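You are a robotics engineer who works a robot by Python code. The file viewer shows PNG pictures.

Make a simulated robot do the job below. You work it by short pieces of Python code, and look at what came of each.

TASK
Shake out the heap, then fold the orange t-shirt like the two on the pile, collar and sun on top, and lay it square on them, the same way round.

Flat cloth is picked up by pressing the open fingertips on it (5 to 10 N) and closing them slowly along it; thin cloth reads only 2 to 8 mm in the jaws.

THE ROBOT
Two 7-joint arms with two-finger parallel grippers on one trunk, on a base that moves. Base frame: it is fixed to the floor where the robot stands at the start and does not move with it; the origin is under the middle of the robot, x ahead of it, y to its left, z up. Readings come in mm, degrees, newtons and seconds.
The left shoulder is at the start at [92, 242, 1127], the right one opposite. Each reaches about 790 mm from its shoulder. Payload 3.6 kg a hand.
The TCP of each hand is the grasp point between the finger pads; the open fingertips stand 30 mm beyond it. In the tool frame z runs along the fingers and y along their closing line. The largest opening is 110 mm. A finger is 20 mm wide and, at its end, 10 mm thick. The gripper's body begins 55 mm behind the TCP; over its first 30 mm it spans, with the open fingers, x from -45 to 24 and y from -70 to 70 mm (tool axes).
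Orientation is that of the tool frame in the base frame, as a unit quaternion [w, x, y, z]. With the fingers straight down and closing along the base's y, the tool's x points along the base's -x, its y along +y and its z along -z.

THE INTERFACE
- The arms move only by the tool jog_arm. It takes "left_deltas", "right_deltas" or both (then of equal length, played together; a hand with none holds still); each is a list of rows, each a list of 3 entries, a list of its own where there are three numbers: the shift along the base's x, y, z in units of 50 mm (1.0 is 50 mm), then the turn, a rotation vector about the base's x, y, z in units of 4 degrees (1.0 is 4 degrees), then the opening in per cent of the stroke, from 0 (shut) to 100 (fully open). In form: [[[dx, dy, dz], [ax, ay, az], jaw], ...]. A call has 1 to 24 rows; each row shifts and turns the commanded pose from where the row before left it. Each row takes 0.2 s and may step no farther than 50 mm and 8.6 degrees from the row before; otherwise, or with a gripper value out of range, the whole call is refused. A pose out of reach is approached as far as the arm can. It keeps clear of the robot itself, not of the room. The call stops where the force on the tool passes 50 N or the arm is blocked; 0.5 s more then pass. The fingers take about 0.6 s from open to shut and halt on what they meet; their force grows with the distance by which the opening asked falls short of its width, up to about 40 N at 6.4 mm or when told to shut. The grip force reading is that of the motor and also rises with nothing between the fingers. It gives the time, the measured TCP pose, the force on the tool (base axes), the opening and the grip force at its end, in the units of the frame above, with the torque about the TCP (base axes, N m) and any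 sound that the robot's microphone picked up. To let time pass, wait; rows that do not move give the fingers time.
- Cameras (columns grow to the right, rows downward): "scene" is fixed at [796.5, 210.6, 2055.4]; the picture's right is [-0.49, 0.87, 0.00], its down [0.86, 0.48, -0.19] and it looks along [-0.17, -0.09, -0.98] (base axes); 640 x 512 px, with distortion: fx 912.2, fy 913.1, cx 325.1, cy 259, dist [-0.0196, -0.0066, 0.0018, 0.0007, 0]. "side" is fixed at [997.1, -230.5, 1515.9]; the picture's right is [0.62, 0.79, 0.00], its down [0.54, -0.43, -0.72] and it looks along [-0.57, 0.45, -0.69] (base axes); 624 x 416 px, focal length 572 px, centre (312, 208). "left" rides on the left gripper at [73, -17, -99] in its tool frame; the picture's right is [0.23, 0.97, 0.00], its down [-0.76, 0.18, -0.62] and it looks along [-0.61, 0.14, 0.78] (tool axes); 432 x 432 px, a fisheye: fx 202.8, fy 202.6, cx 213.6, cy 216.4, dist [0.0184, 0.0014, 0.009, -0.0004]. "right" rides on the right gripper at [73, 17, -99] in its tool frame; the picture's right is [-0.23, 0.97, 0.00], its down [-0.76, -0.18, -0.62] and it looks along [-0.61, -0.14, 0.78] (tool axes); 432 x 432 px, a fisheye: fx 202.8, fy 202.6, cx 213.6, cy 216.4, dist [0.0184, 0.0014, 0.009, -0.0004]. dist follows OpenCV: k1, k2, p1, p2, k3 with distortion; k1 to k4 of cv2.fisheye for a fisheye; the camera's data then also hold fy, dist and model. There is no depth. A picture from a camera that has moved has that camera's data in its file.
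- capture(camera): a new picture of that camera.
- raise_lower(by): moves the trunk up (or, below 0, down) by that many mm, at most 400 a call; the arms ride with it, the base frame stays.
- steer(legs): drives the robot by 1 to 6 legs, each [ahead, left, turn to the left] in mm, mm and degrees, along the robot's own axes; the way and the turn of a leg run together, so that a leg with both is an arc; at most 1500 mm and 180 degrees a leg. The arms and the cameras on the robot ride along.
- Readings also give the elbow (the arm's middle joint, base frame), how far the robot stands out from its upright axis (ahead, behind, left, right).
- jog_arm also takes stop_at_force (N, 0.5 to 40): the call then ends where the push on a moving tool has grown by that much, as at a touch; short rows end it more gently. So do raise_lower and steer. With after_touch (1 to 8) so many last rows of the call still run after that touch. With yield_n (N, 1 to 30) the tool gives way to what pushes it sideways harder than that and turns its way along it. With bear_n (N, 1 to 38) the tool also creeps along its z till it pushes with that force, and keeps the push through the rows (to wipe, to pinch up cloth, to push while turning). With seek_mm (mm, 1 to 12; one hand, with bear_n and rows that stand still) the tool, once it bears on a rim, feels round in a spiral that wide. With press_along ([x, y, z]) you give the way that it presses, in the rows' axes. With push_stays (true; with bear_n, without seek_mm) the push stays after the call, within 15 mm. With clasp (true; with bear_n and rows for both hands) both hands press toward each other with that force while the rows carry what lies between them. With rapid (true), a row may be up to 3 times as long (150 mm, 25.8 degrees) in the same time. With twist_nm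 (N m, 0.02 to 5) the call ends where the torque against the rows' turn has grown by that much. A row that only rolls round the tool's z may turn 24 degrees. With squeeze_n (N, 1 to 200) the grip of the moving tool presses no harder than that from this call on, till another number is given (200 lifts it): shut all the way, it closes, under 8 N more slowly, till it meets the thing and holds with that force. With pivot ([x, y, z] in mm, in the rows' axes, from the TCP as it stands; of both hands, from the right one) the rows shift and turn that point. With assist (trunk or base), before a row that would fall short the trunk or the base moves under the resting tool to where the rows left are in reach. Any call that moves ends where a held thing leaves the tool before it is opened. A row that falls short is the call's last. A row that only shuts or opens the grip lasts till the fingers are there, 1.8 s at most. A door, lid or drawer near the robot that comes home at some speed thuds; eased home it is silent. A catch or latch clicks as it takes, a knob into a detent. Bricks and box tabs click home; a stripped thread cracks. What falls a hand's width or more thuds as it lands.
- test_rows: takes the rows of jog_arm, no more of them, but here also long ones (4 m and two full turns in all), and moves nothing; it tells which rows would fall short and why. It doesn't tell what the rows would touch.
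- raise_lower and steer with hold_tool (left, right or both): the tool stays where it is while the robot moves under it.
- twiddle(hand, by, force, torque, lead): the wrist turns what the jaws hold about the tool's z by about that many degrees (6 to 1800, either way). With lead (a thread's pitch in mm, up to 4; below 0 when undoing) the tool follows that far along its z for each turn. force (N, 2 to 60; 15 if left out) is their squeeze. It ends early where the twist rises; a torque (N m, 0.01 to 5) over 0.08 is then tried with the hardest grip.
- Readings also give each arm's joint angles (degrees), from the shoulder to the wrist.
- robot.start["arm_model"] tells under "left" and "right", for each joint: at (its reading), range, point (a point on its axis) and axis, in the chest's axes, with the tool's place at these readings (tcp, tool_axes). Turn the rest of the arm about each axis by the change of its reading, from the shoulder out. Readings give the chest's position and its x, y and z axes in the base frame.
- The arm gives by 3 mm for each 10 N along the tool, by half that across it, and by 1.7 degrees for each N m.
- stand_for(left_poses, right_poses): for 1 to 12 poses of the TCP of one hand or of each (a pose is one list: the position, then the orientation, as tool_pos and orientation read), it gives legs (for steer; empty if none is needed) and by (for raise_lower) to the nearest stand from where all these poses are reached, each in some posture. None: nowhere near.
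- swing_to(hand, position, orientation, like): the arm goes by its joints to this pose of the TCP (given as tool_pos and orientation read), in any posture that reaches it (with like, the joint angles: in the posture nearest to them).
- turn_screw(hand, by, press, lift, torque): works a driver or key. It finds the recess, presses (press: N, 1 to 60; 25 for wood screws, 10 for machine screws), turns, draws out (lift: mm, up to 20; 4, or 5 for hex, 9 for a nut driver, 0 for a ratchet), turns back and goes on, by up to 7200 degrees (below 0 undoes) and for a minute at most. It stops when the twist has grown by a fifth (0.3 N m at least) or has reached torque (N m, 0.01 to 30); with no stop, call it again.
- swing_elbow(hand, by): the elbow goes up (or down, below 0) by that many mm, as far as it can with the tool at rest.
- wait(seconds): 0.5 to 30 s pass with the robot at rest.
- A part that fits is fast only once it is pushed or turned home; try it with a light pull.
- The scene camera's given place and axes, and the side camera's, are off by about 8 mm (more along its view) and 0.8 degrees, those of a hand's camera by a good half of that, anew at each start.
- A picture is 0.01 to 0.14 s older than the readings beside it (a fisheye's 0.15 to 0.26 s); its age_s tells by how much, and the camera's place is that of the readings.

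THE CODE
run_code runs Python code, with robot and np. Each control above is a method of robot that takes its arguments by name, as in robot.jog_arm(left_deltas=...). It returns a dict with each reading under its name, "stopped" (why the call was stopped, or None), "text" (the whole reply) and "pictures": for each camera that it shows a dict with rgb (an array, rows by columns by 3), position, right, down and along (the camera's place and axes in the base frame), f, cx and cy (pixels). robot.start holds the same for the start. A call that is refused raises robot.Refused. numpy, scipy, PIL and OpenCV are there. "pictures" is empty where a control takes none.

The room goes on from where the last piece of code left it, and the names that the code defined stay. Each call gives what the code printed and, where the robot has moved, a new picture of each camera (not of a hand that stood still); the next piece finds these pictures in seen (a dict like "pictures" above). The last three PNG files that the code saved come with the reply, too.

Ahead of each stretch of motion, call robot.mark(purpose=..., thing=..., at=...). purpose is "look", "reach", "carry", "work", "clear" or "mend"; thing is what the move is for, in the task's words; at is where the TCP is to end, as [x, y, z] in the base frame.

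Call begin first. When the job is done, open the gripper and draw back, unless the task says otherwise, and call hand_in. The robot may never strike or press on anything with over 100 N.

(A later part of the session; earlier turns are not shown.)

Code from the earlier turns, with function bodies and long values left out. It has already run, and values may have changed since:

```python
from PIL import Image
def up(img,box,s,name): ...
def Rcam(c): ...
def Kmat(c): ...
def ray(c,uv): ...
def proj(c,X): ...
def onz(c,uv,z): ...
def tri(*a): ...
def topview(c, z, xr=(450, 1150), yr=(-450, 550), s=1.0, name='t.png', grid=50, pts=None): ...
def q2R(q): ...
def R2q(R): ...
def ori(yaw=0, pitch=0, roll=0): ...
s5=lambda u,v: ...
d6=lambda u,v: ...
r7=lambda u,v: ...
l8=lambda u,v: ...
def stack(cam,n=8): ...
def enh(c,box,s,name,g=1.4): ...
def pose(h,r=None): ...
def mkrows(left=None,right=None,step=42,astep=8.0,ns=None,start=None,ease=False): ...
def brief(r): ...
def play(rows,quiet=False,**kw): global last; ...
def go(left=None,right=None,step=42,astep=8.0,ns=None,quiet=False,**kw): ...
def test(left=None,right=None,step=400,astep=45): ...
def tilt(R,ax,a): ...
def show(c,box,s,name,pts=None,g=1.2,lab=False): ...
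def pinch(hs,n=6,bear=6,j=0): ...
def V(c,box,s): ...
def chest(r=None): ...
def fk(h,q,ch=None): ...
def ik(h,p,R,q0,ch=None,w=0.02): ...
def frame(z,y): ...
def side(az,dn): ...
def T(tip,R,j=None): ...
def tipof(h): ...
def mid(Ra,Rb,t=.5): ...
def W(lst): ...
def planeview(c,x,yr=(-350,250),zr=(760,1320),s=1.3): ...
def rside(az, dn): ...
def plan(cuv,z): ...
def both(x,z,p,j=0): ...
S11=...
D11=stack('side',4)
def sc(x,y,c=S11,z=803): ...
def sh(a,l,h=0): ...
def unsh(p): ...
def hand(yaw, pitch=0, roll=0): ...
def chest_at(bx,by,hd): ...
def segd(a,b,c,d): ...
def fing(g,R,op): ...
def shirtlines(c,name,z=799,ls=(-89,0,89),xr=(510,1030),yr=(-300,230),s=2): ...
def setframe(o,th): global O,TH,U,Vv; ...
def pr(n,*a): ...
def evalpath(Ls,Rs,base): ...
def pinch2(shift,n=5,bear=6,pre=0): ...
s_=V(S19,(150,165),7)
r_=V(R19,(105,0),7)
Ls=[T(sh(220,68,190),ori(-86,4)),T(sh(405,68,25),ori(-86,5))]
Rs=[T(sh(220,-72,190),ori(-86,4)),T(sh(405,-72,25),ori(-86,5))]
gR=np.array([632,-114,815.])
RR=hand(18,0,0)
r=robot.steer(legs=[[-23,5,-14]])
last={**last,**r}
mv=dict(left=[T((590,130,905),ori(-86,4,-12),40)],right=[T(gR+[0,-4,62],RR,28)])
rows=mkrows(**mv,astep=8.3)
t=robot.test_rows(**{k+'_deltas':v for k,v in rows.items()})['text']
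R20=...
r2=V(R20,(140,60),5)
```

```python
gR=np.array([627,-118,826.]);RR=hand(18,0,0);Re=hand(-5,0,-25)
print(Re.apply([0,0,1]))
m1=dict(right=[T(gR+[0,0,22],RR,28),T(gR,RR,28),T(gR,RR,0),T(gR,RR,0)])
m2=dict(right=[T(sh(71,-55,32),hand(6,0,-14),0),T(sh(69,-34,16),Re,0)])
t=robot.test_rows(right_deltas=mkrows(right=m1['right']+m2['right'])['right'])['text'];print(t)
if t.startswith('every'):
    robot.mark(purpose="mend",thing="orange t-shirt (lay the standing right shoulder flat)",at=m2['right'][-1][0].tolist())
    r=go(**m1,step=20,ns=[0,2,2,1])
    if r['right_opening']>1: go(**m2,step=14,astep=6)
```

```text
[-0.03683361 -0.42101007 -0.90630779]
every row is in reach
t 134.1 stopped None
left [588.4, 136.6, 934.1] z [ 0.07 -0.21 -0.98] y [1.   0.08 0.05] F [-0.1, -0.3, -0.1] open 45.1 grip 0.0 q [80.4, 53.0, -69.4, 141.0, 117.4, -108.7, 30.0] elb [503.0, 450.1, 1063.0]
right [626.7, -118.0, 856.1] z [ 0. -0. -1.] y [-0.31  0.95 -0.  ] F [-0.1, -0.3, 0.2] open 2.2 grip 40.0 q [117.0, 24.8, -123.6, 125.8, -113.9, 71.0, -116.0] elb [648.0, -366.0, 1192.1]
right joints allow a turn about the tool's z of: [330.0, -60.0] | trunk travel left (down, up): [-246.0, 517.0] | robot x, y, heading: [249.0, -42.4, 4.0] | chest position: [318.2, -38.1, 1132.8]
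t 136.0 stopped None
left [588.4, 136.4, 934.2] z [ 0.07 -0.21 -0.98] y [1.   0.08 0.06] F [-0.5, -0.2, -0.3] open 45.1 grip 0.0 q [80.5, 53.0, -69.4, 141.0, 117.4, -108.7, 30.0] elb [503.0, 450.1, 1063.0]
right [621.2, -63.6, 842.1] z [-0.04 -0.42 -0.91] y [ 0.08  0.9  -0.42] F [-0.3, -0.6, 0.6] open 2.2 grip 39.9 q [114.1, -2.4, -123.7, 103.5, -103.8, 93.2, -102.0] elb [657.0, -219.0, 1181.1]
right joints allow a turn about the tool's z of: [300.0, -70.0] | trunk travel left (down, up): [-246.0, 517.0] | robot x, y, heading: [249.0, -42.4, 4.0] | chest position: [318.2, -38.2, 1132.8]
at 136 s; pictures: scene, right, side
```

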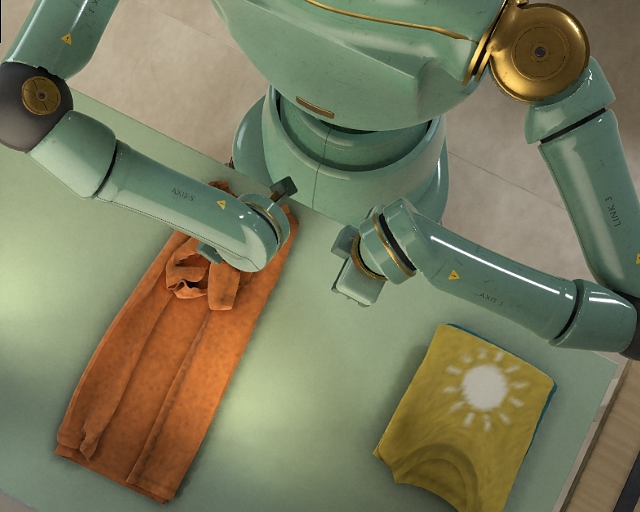

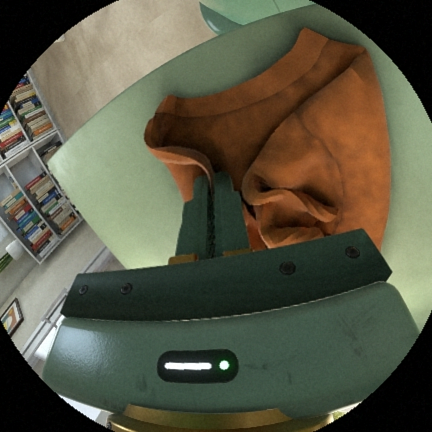

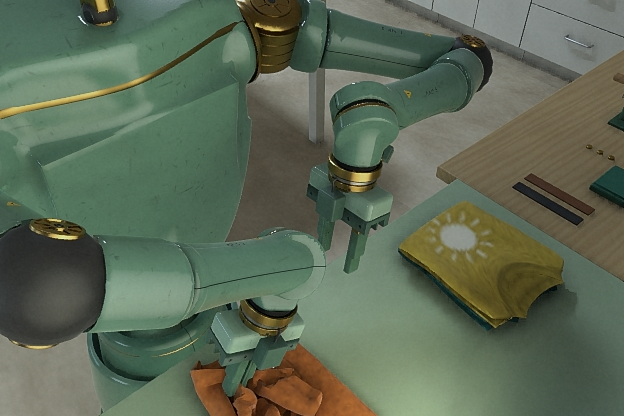

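```python
R21=stack('right',3);S21=stack('scene',3);D21=stack('side',3)
shirtlines(S21,'a.png',xr=(510,830),yr=(-200,120),s=3)
shirtlines(R21,'b.png',z=806,xr=(520,720),yr=(-170,90),s=4)
show(D21,(175,335,335,416),7,'c.png',[sh(a,-89) for a in (0,25,50,75,100,125)],g=1.6)
```

```text
at 136 s; pictures: a.png, b.png, c.png
```

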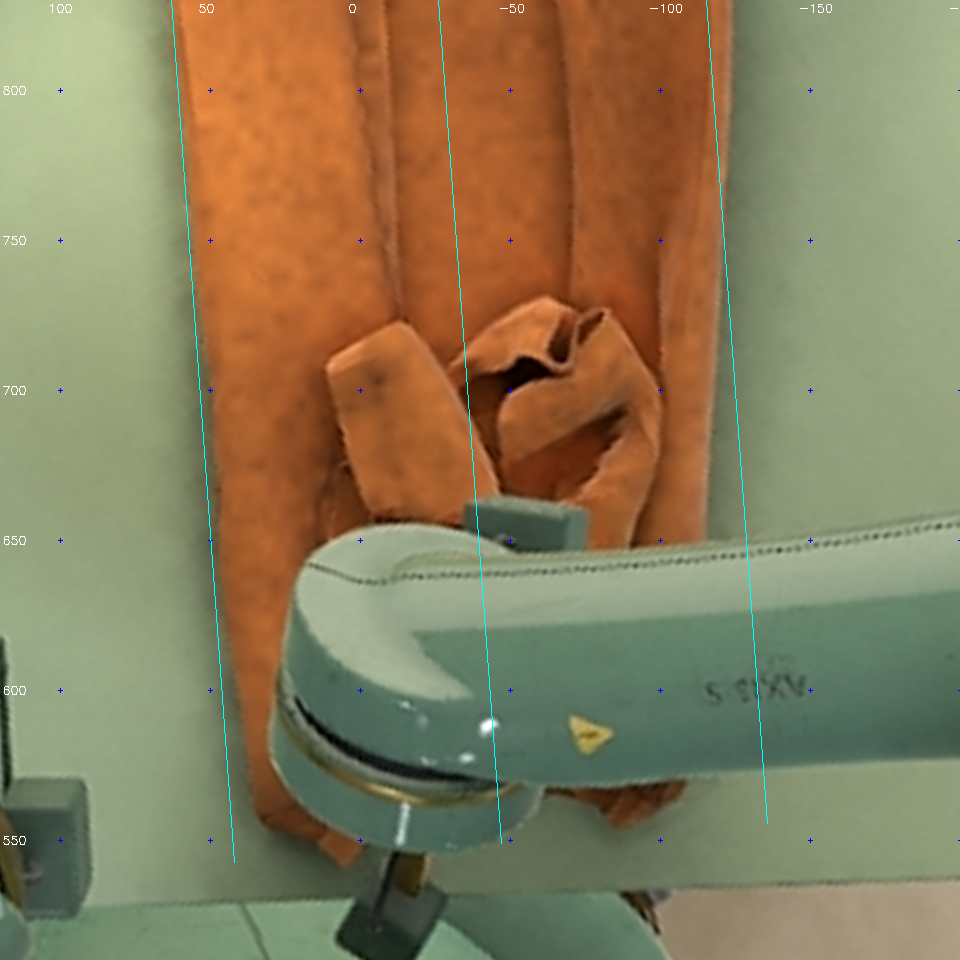

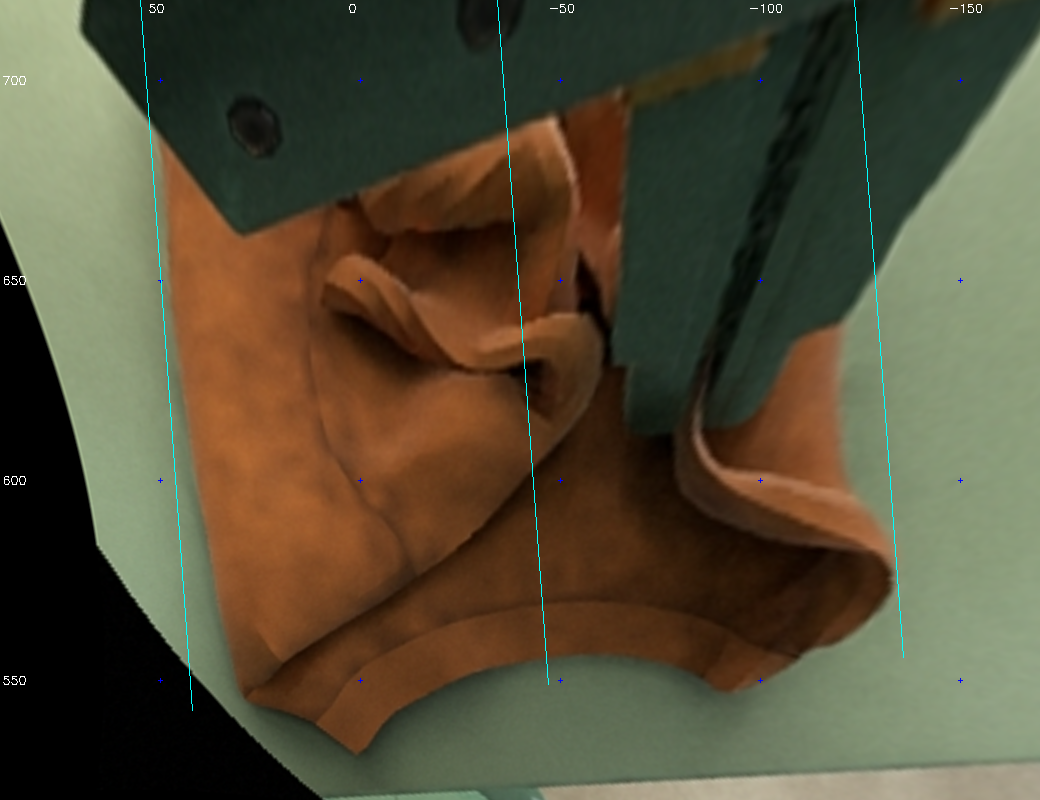

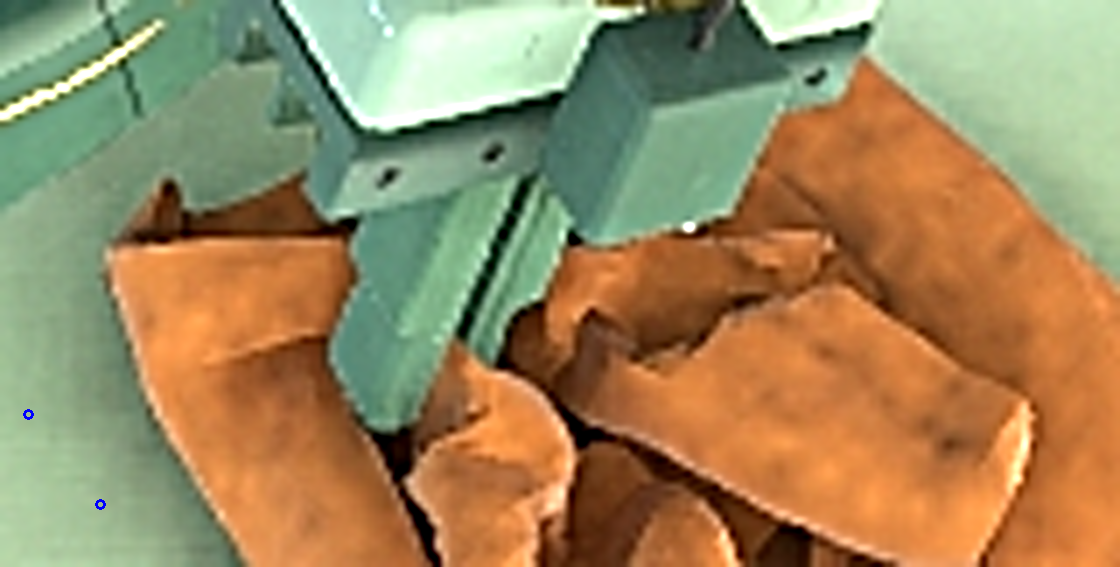

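```python
robot.mark(purpose="clear",thing="orange t-shirt",at=[585,-190,935])
mv=dict(right=[T(sh(69,-46,15),Re,0),T(sh(69,-44,18),Re,24),T(sh(69,-44,18),Re,26),T(sh(68,-34,65),hand(-8,0,-18),30),T((585,-180,905),ori(-86,4,12),40)])
rows=mkrows(**mv,step=40,astep=8,ns=[2,2,1,2,0])
t=robot.test_rows(right_deltas=rows['right'])['text'];print(t)
if t.startswith('every'):
    play(rows)
    R22=stack('right',3);S22=stack('scene',4);D22=stack('side',3);L22=stack('left',3)
    shirtlines(S22,'a.png',xr=(510,830),yr=(-200,120),s=3)
    shirtlines(R22,'b.png',z=806,xr=(520,720),yr=(-170,90),s=4)
    show(D22,(175,315,335,416),7,'c.png',[sh(a,-89) for a in (0,25,50,75,100,125)],g=1.6)
```

```text
right hand would fall short: row 17, 18 (row 17: joint 4 at its end (1 is at the shoulder); short by 4.0 mm and 2.0 degrees; the last pose is in reach with the trunk moved by 50.0 mm; with assist the robot looks for a place from which the rows are in reach)
at 136 s; pictures: scene, side
```

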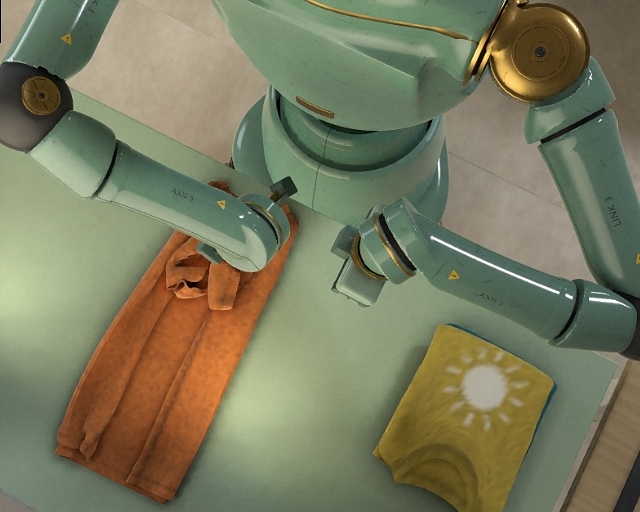

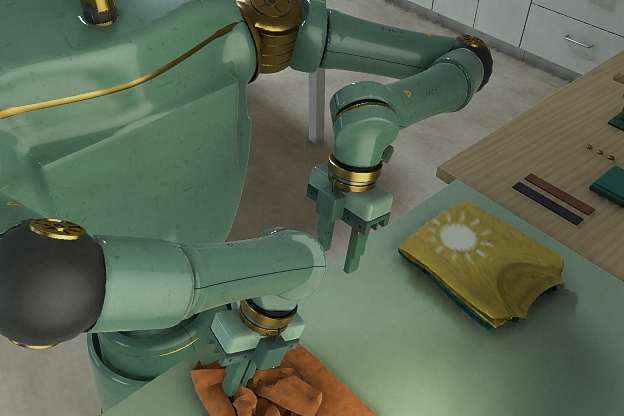

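```python
mv=dict(right=[T(sh(69,-46,15),Re,0),T(sh(69,-44,18),Re,24),T(sh(69,-44,18),Re,26),T(sh(68,-34,65),hand(-8,0,-18),30),T((590,-135,885),ori(-86,2,10),40)])
rows=mkrows(**mv,step=40,astep=8,ns=[2,2,1,2,0])
t=robot.test_rows(right_deltas=rows['right'])['text'];print(t)
if t.startswith('every'):
    robot.mark(purpose="clear",thing="orange t-shirt",at=mv['right'][-1][0].tolist())
    play(rows)
    R22=stack('right',3);S22=stack('scene',4);D22=stack('side',3);L22=stack('left',3)
    shirtlines(S22,'a.png',xr=(510,830),yr=(-200,120),s=3)
    shirtlines(R22,'b.png',z=806,xr=(520,720),yr=(-170,90),s=4)
    show(D22,(175,315,335,416),7,'c.png',[sh(a,-89) for a in (0,25,50,75,100,125)],g=1.6)
```

```text
every row is in reach
t 140.1 stopped None
left [588.4, 136.5, 934.1] z [ 0.07 -0.21 -0.98] y [1.   0.08 0.05] F [-0.1, 0.1, -0.1] open 45.1 grip 0.1 q [80.4, 53.0, -69.4, 141.0, 117.4, -108.6, 30.0] elb [503.0, 450.8, 1063.0]
right [588.9, -141.1, 914.4] z [ 0.03  0.17 -0.98] y [1.   0.06 0.04] F [0.0, -0.5, 0.2] open 43.3 grip 0.1 q [112.6, 43.3, -108.2, 141.8, -120.3, 80.3, -13.8] elb [610.1, -453.9, 1168.0]
right joints allow a turn about the tool's z of: [220.0, -170.0] | trunk travel left (down, up): [-246.0, 517.0] | robot x, y, heading: [249.0, -42.4, 4.0] | chest position: [318.2, -38.2, 1132.8]
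at 140 s; pictures: scene, right, side, a.png, b.png, c.png
```

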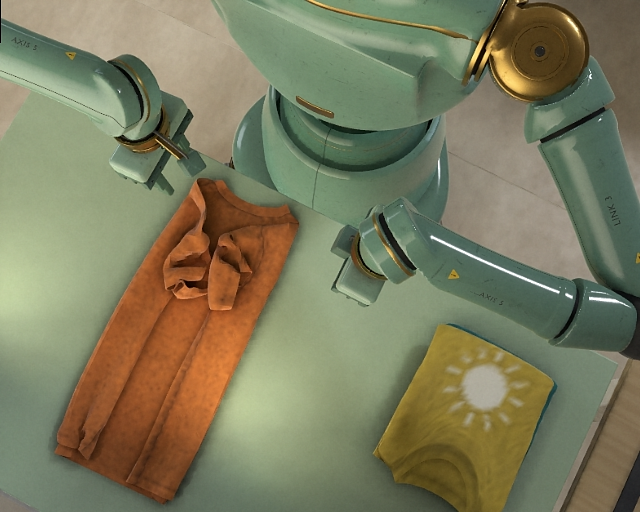

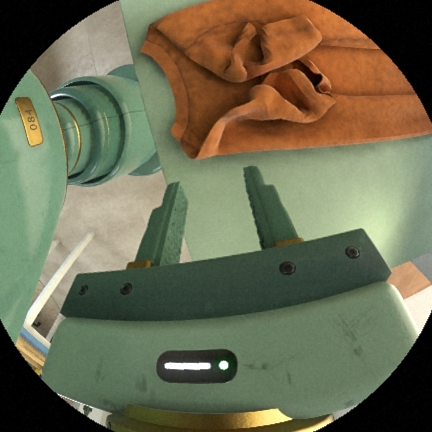

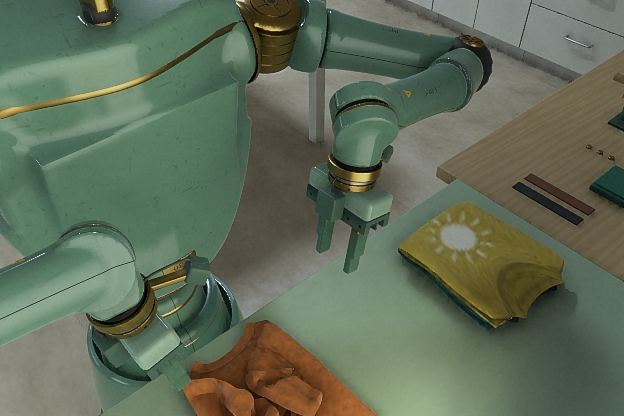

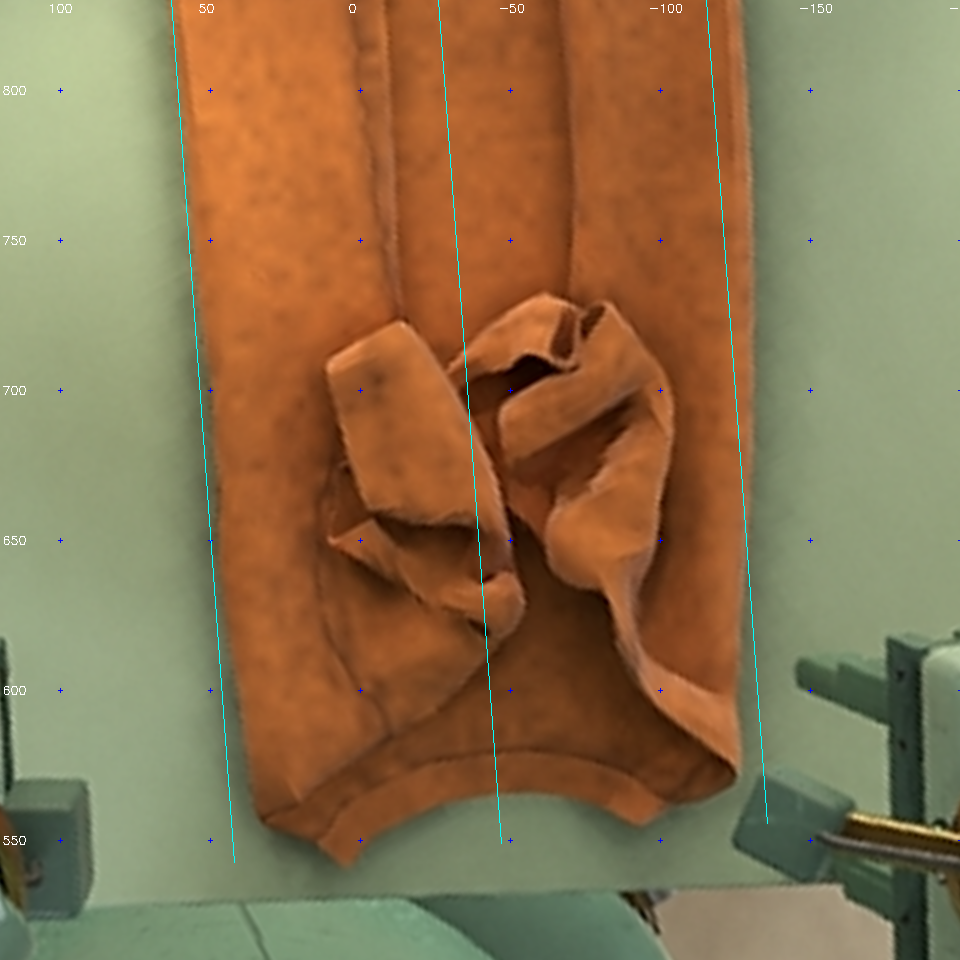

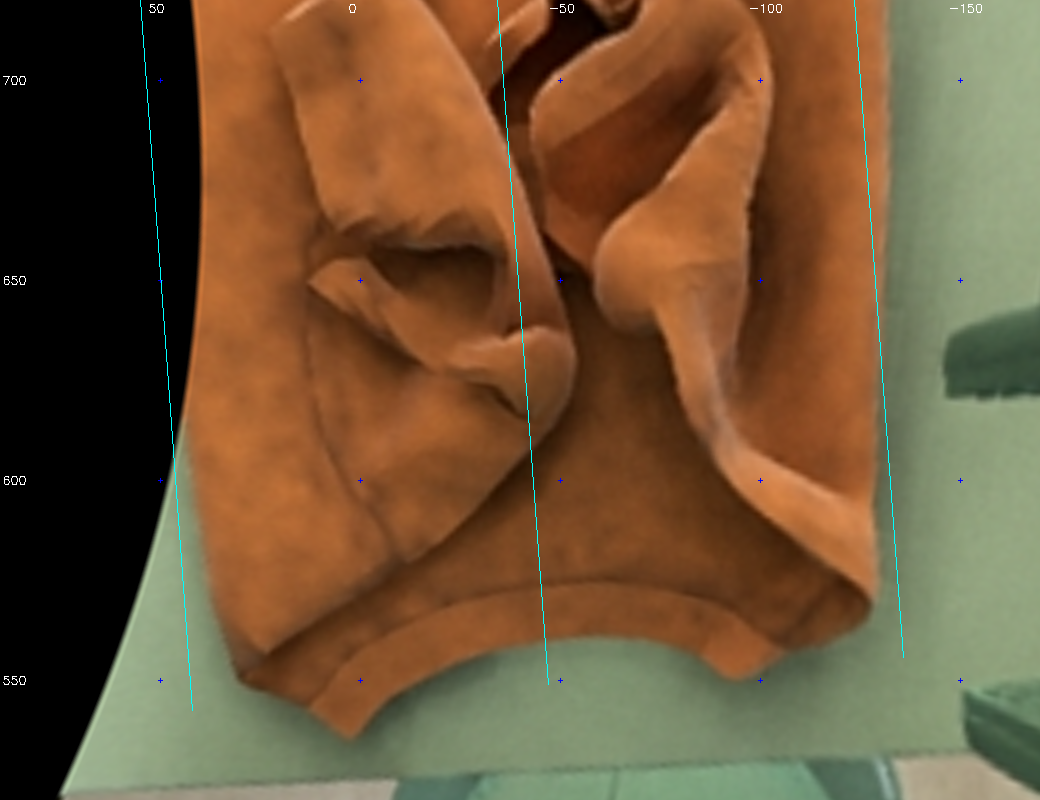

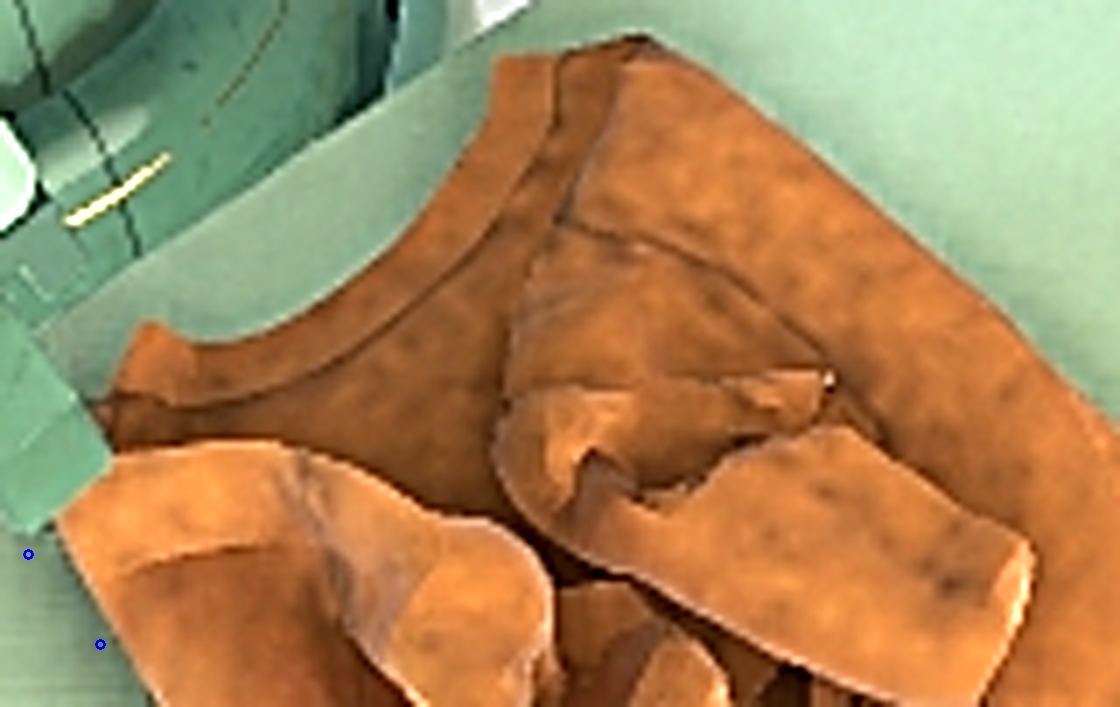

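```python
RL=ori(-86,6,-7);RR=ori(-86,6,7)
gL=sh(17,67,3);gR=sh(24,-70,3);print(gL,gR)
zL=RL.apply([0,0,1]);zR=RR.apply([0,0,1])
mv=dict(left=[T(gL+[2,10,62],RL,38),T(gL-42*zL,RL,38)],right=[T(gR+[2,-6,62],RR,40),T(gR-42*zR,RR,40)])
tv=dict(left=mv['left']+[T(gL,RL,0),T(sh(60,67,100),RL,0),T(sh(120,67,160),RL,0)],right=mv['right']+[T(gR,RR,0),T(sh(65,-70,100),RR,0),T(sh(125,-70,160),RR,0)])
t=robot.test_rows(**{k+'_deltas':v for k,v in mkrows(**tv).items()})['text'];print(t)
if t.startswith('every'):
    robot.mark(purpose="reach",thing="orange t-shirt (both shoulders)",at=T(gL,RL)[0].tolist())
    go(**mv,step=35)
    R23=stack('right',3);L23=stack('left',3)
    a=topview(L23,803,xr=(510,660),yr=(-60,90),s=4.5,name=None,pts=fing(gL,RL,42));b=topview(R23,803,xr=(510,660),yr=(-170,-20),s=4.5,name=None,pts=fing(gR,RR,44))
    Image.fromarray(np.hstack([a,b])).save('a.png')
```

```text
[561.04738691  21.06511933 802.        ] [ 578.06222125 -115.05429667  802.        ]
every row is in reach
t 141.5 stopped None
left [553.2, 29.7, 873.0] z [ 0.11 -0.12 -0.99] y [0.99 0.08 0.1 ] F [-0.3, 0.0, 0.2] open 42.2 grip 0.1 q [81.3, 26.1, -88.7, 138.1, 102.0, -114.5, 58.1] elb [587.1, 334.1, 1028.0]
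right [570.5, -123.1, 872.8] z [ 0.1   0.12 -0.99] y [0.99 0.06 0.11] F [-0.2, -0.2, 0.1] open 43.3 grip 0.1 q [107.5, 33.6, -113.4, 143.2, -136.2, 83.3, -0.6] elb [638.0, -409.2, 1146.0]
left joints allow a turn about the tool's z of: [240.0, -60.0] | right joints allow a turn about the tool's z of: [200.0, -210.0] | trunk travel left (down, up): [-246.0, 517.0] | robot x, y, heading: [249.0, -42.4, 4.0] | chest position: [318.3, -38.1, 1132.8]
at 142 s; pictures: scene, right, left, side, a.png
```

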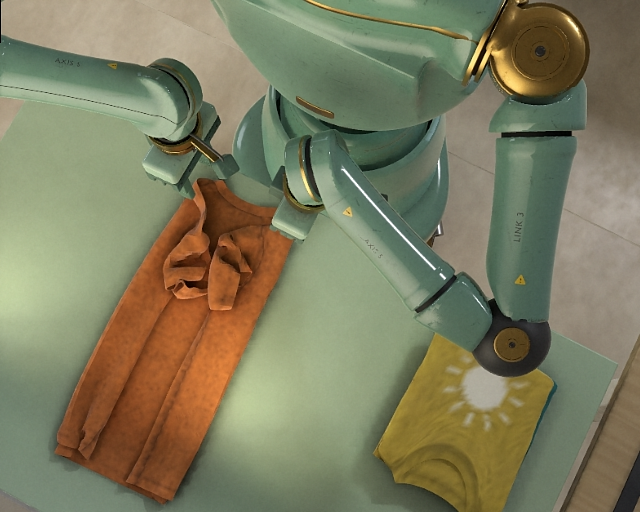

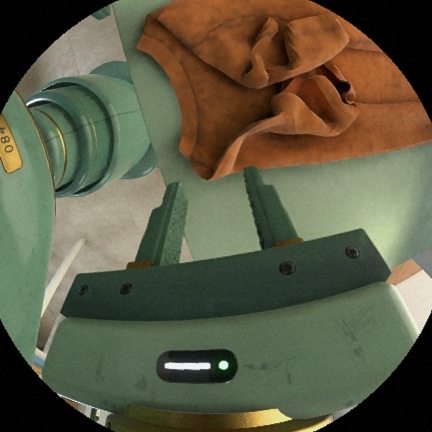

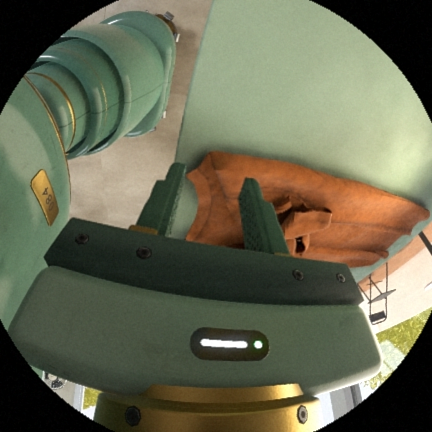

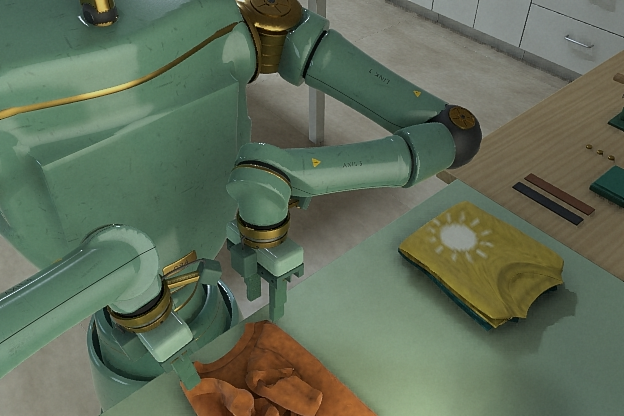

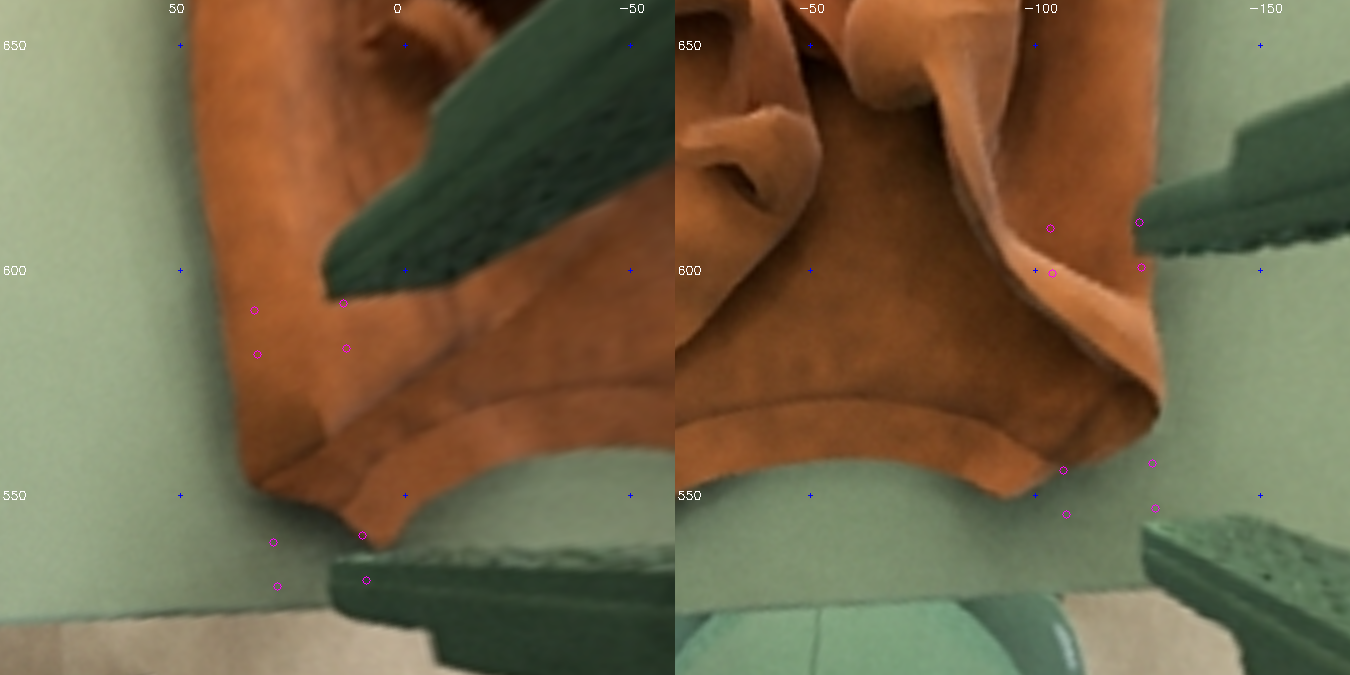

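```python
gL=np.array([559,24,803.]);gR=np.array([576,-116,803.])
go(left=[T(gL-26*zL,RL,38),T(gL-12*zL,RL,38)],right=[T(gR-26*zR,RR,41),T(gR-12*zR,RR,41)],step=25,quiet=True)
r=go(left=[T(gL+10*zL,RL,38)],right=[T(gR+10*zR,RR,41)],step=4,stop_at_force=3)
robot.mark(purpose="work",thing="orange t-shirt (fold the collar end over to the hem)",at=T(sh(400,67,25),RL)[0].tolist())
r=pinch2({'left':[15,1,0],'right':[16,1,0]},pre=4,n=6)
print(tipof('left'),tipof('right'),unsh(tipof('left')),unsh(tipof('right')))
S24=stack('scene',3); shirtlines(S24,'a.png')
```

```text
t 143.9 stopped stopped in row 5 (right hand): the force on the tool changed by as much as was asked; the commanded pose now lies on the row's line, as far along as the tool got
left [556.0, 27.8, 833.4] z [ 0.1  -0.12 -0.99] y [0.99 0.08 0.09] F [-0.8, 0.1, 1.9] open 42.2 grip 0.3 q [73.5, 26.9, -89.7, 134.5, 93.5, -113.3, 52.6] elb [568.9, 337.1, 992.0]
right [573.3, -119.5, 833.1] z [ 0.11  0.12 -0.99] y [0.99 0.06 0.12] F [1.6, -0.4, 2.9] open 45.9 grip 0.1 q [102.2, 31.4, -117.8, 139.7, -144.2, 81.8, 1.3] elb [642.9, -398.9, 1119.0]
left joints allow a turn about the tool's z of: [220.0, -120.0] | right joints allow a turn about the tool's z of: [200.0, -210.0] | trunk travel left (down, up): [-246.0, 517.0] | robot x, y, heading: [249.0, -42.4, 4.0] | chest position: [318.1, -38.2, 1132.9] | stopped in row 5 (right hand): the force on the tool changed by as much as was asked; the commanded pose now lies on the row's line, as far along as the tool got
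t 146.3 stopped None
left [570.5, 28.5, 833.3] z [ 0.1  -0.13 -0.99] y [0.99 0.08 0.1 ] F [-2.2, 0.3, 7.3] open 3.0 grip 40.1 q [73.4, 27.5, -88.3, 132.3, 93.2, -111.9, 48.8] elb [567.9, 340.0, 993.1]
right [588.8, -118.2, 832.4] z [ 0.11  0.12 -0.99] y [0.99 0.05 0.12] F [-1.2, -0.4, 4.6] open 5.5 grip 5.9 q [102.4, 32.3, -117.0, 136.8, -141.6, 80.1, -1.5] elb [641.0, -403.1, 1119.9]
left joints allow a turn about the tool's z of: [220.0, -120.0] | right joints allow a turn about the tool's z of: [200.0, -210.0] | trunk travel left (down, up): [-246.0, 517.0] | robot x, y, heading: [249.0, -42.4, 4.0] | chest position: [317.5, -38.2, 1132.9]
[573.64623985  24.68517519 803.7103348 ] [ 592.1562529  -114.54520293  802.81321199] [29.8 69.7] [ 38.1 -70.5]
at 146 s; pictures: scene, right, left, side, a.png
```

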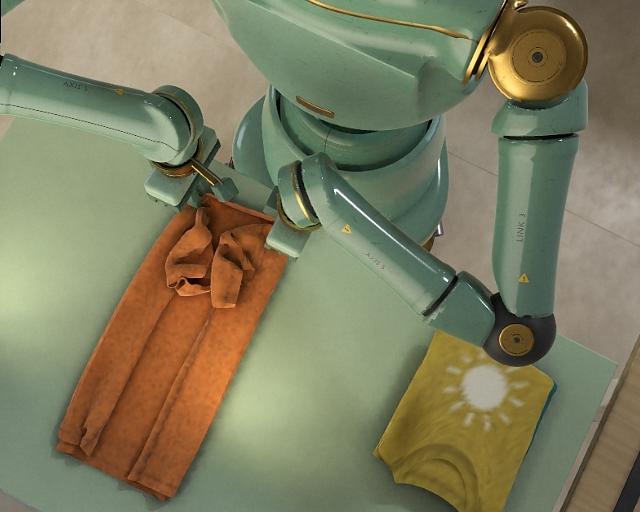

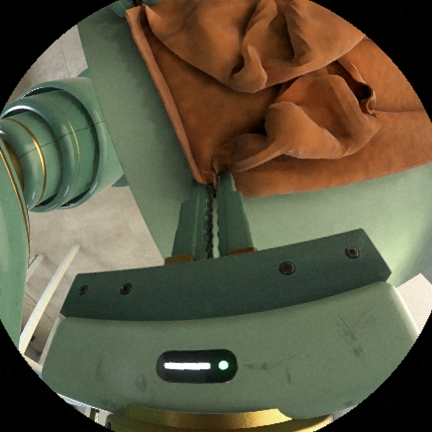

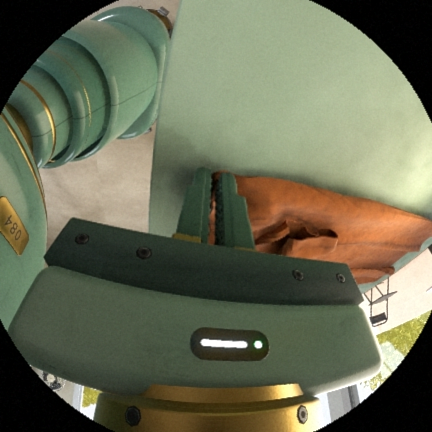

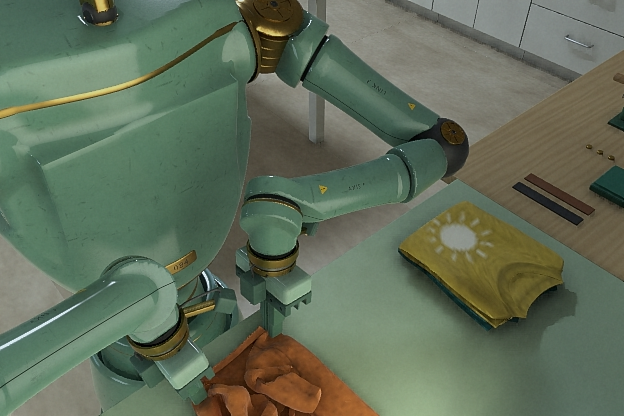

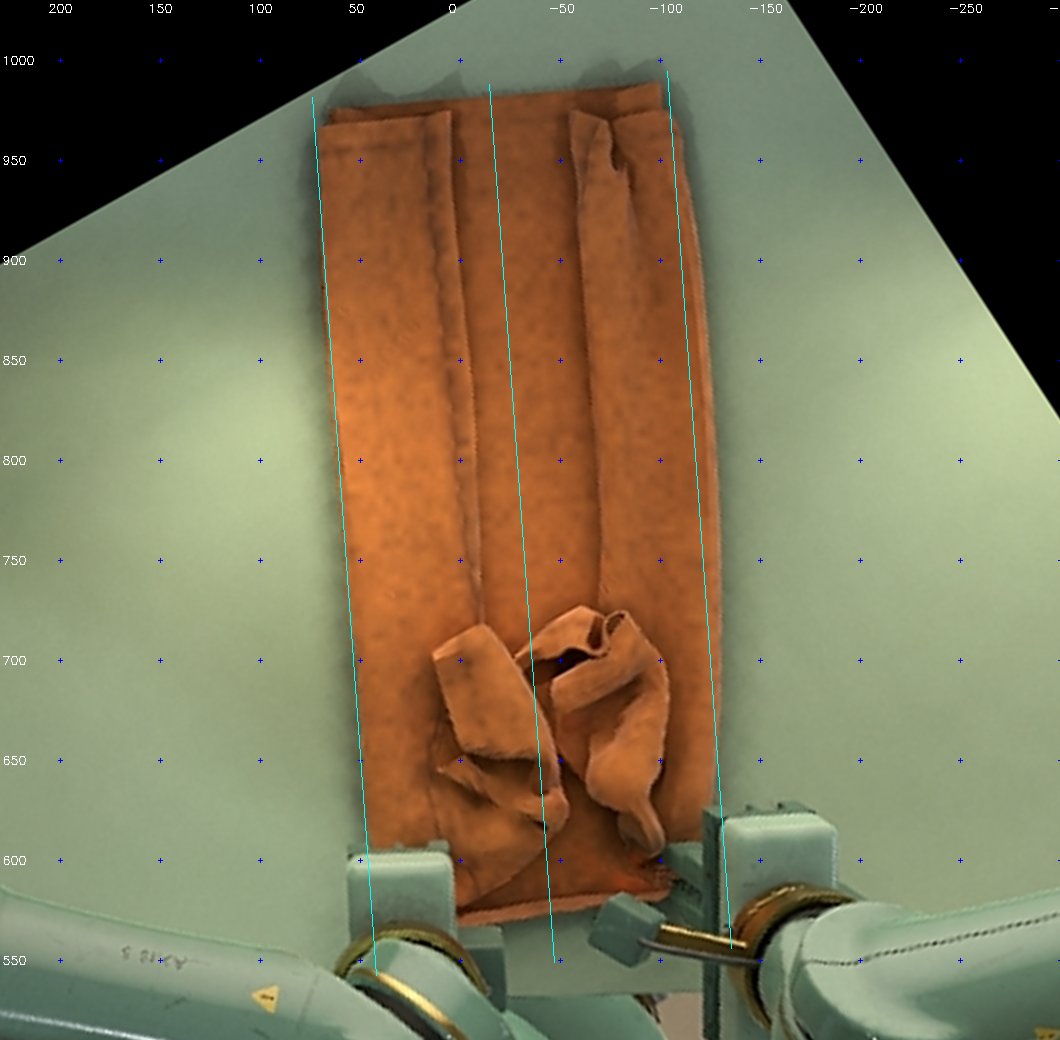

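```python
setframe((547,-46),4.2)
(aL,lL),(aR,lR)=unsh(tipof('left')),unsh(tipof('right'));print(aL,lL,aR,lR)
RL=ori(-86,4,-7);RR=ori(-86,4,7)
arc=[(0,12),(12,55),(48,113),(102,156),(150,172)]
mv=dict(left=[T(sh(aL+d,lL,h),RL,0) for d,h in arc],right=[T(sh(aR+d*0.96,lR,h-h*0.04),RR,0) for d,h in arc])
rows=mkrows(**mv,step=26,ns=[2,0,0,0,0])
t=robot.test_rows(**{k+'_deltas':v for k,v in rows.items()})['text'];print(t)
if t.startswith('every'):
    robot.mark(purpose="work",thing="orange t-shirt (fold the collar end over to the hem)",at=T(sh(405,lL,25),RL)[0].tolist())
    r=play(rows)
    if not r['stopped'] and min(r['left_opening'],r['right_opening'])>1:
        r=robot.steer(legs=[[78,0,0]]); last={**last,**r}; brief(r)
    print(unsh(tipof('left')),unsh(tipof('right')))
```

```text
31.8 68.5 40.0 -71.7
every row is in reach
t 149.2 stopped None
left [722.3, 39.7, 998.5] z [ 0.07 -0.11 -0.99] y [1.   0.08 0.06] F [-0.3, -0.1, 0.2] open 2.6 grip 39.9 q [97.5, 23.6, -74.3, 103.5, 128.3, -119.9, 30.2] elb [610.0, 323.9, 1114.9]
right [734.0, -107.3, 992.0] z [ 0.07  0.12 -0.99] y [0.99 0.06 0.08] F [-0.2, -0.3, 0.3] open 3.7 grip 40.4 q [120.1, 32.8, -102.9, 108.6, -104.9, 89.4, -42.6] elb [628.9, -403.9, 1209.9]
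left joints allow a turn about the tool's z of: [230.0, -200.0] | right joints allow a turn about the tool's z of: [250.0, -130.0] | trunk travel left (down, up): [-246.0, 517.0] | robot x, y, heading: [249.0, -42.4, 4.0] | chest position: [318.4, -38.1, 1132.1]
t 151.1 stopped None
left [800.1, 45.0, 998.4] z [ 0.07 -0.12 -0.99] y [0.99 0.08 0.06] F [-0.2, -0.3, -0.3] open 2.6 grip 40.0 q [97.5, 23.6, -74.4, 103.6, 128.2, -119.9, 30.3] elb [688.1, 329.0, 1115.1]
right [811.9, -102.2, 992.1] z [ 0.07  0.12 -0.99] y [0.99 0.06 0.08] F [0.0, 0.0, 0.3] open 3.7 grip 39.7 q [120.0, 32.8, -102.9, 108.7, -104.9, 89.3, -42.4] elb [708.0, -398.9, 1210.0]
trunk travel left (down, up): [-245.0, 518.0] | robot x, y, heading: [324.9, -40.6, 4.3] | chest position: [396.7, -32.8, 1132.2]
[260.9  68.6] [262.5 -71.9]
at 151 s; pictures: scene, right, left, side
```

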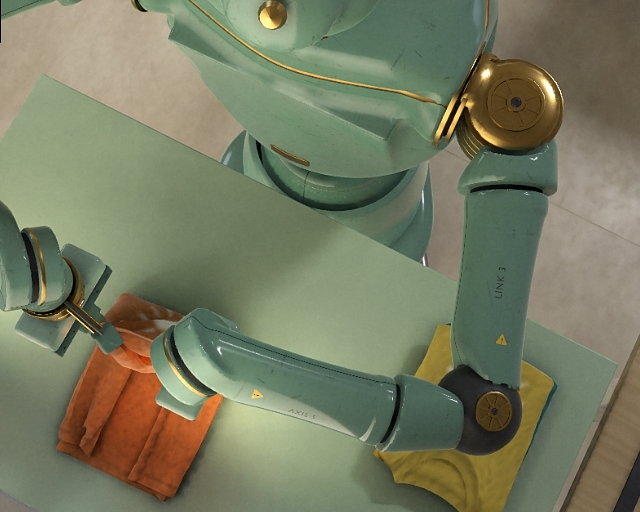

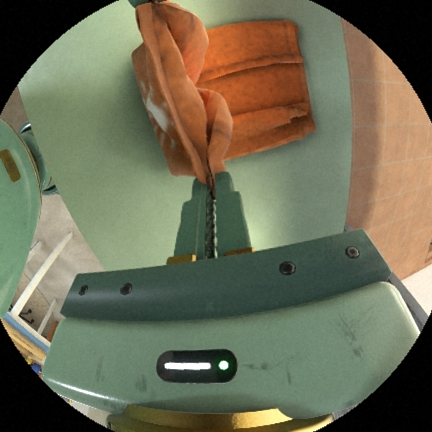

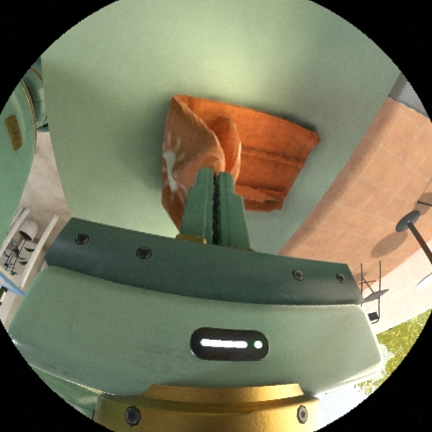

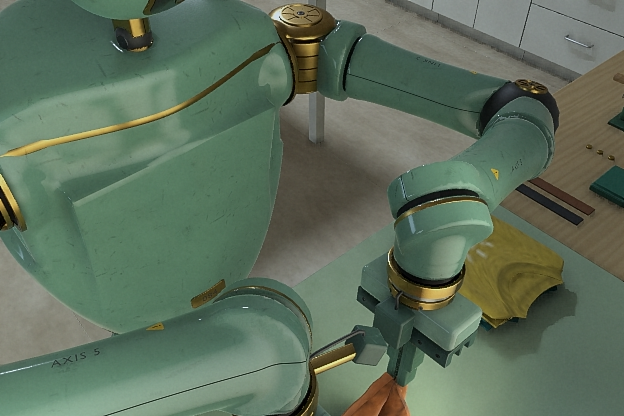

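```python
arc=[(305,152),(355,110),(390,64),(403,32)]
RL=ori(-86,2,-7);RR=ori(-86,2,7)
mv=dict(left=[T(sh(a,lL-1,h),RL,0) for a,h in arc],right=[T(sh(262+(a-262)*0.95,lR-1,h*0.97),RR,0) for a,h in arc])
rows=mkrows(**mv,step=24)
t=robot.test_rows(**{k+'_deltas':v for k,v in rows.items()})['text'];print(t)
if t.startswith('every'):
    robot.mark(purpose="work",thing="orange t-shirt (fold the collar end over to the hem)",at=mv['left'][-1][0].tolist())
    play(rows)
    S25=stack('scene',3);R25=stack('right',3);L25=stack('left',3)
    shirtlines(S25,'a.png',z=812,xr=(720,1030),yr=(-180,130),s=3)
    shirtlines(R25,'b.png',z=806,xr=(720,1030),yr=(-180,130),s=3)
    shirtlines(L25,'c.png',z=806,xr=(720,1030),yr=(-180,130),s=3)
```

```text
every row is in reach
t 154.8 stopped None
left [943.3, 55.2, 861.1] z [ 0.03 -0.12 -0.99] y [1.   0.07 0.02] F [-0.3, 0.0, 0.2] open 2.6 grip 40.0 q [83.2, 6.9, -68.3, 55.1, 102.4, -107.7, -11.7] elb [698.0, 240.8, 1039.9]
right [946.9, -93.3, 859.5] z [ 0.03  0.12 -0.99] y [1.   0.06 0.04] F [0.0, -0.3, 0.7] open 3.7 grip 40.0 q [101.6, 17.2, -106.7, 65.2, -102.5, 80.6, -66.8] elb [742.8, -316.2, 1119.9]
left joints allow a turn about the tool's z of: [160.0, -190.0] | right joints allow a turn about the tool's z of: [260.0, -100.0] | trunk travel left (down, up): [-245.0, 518.0] | robot x, y, heading: [324.9, -40.6, 4.3] | chest position: [397.1, -32.8, 1132.1]
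at 156 s; pictures: scene, right, left, side, a.png, b.png, c.png
```

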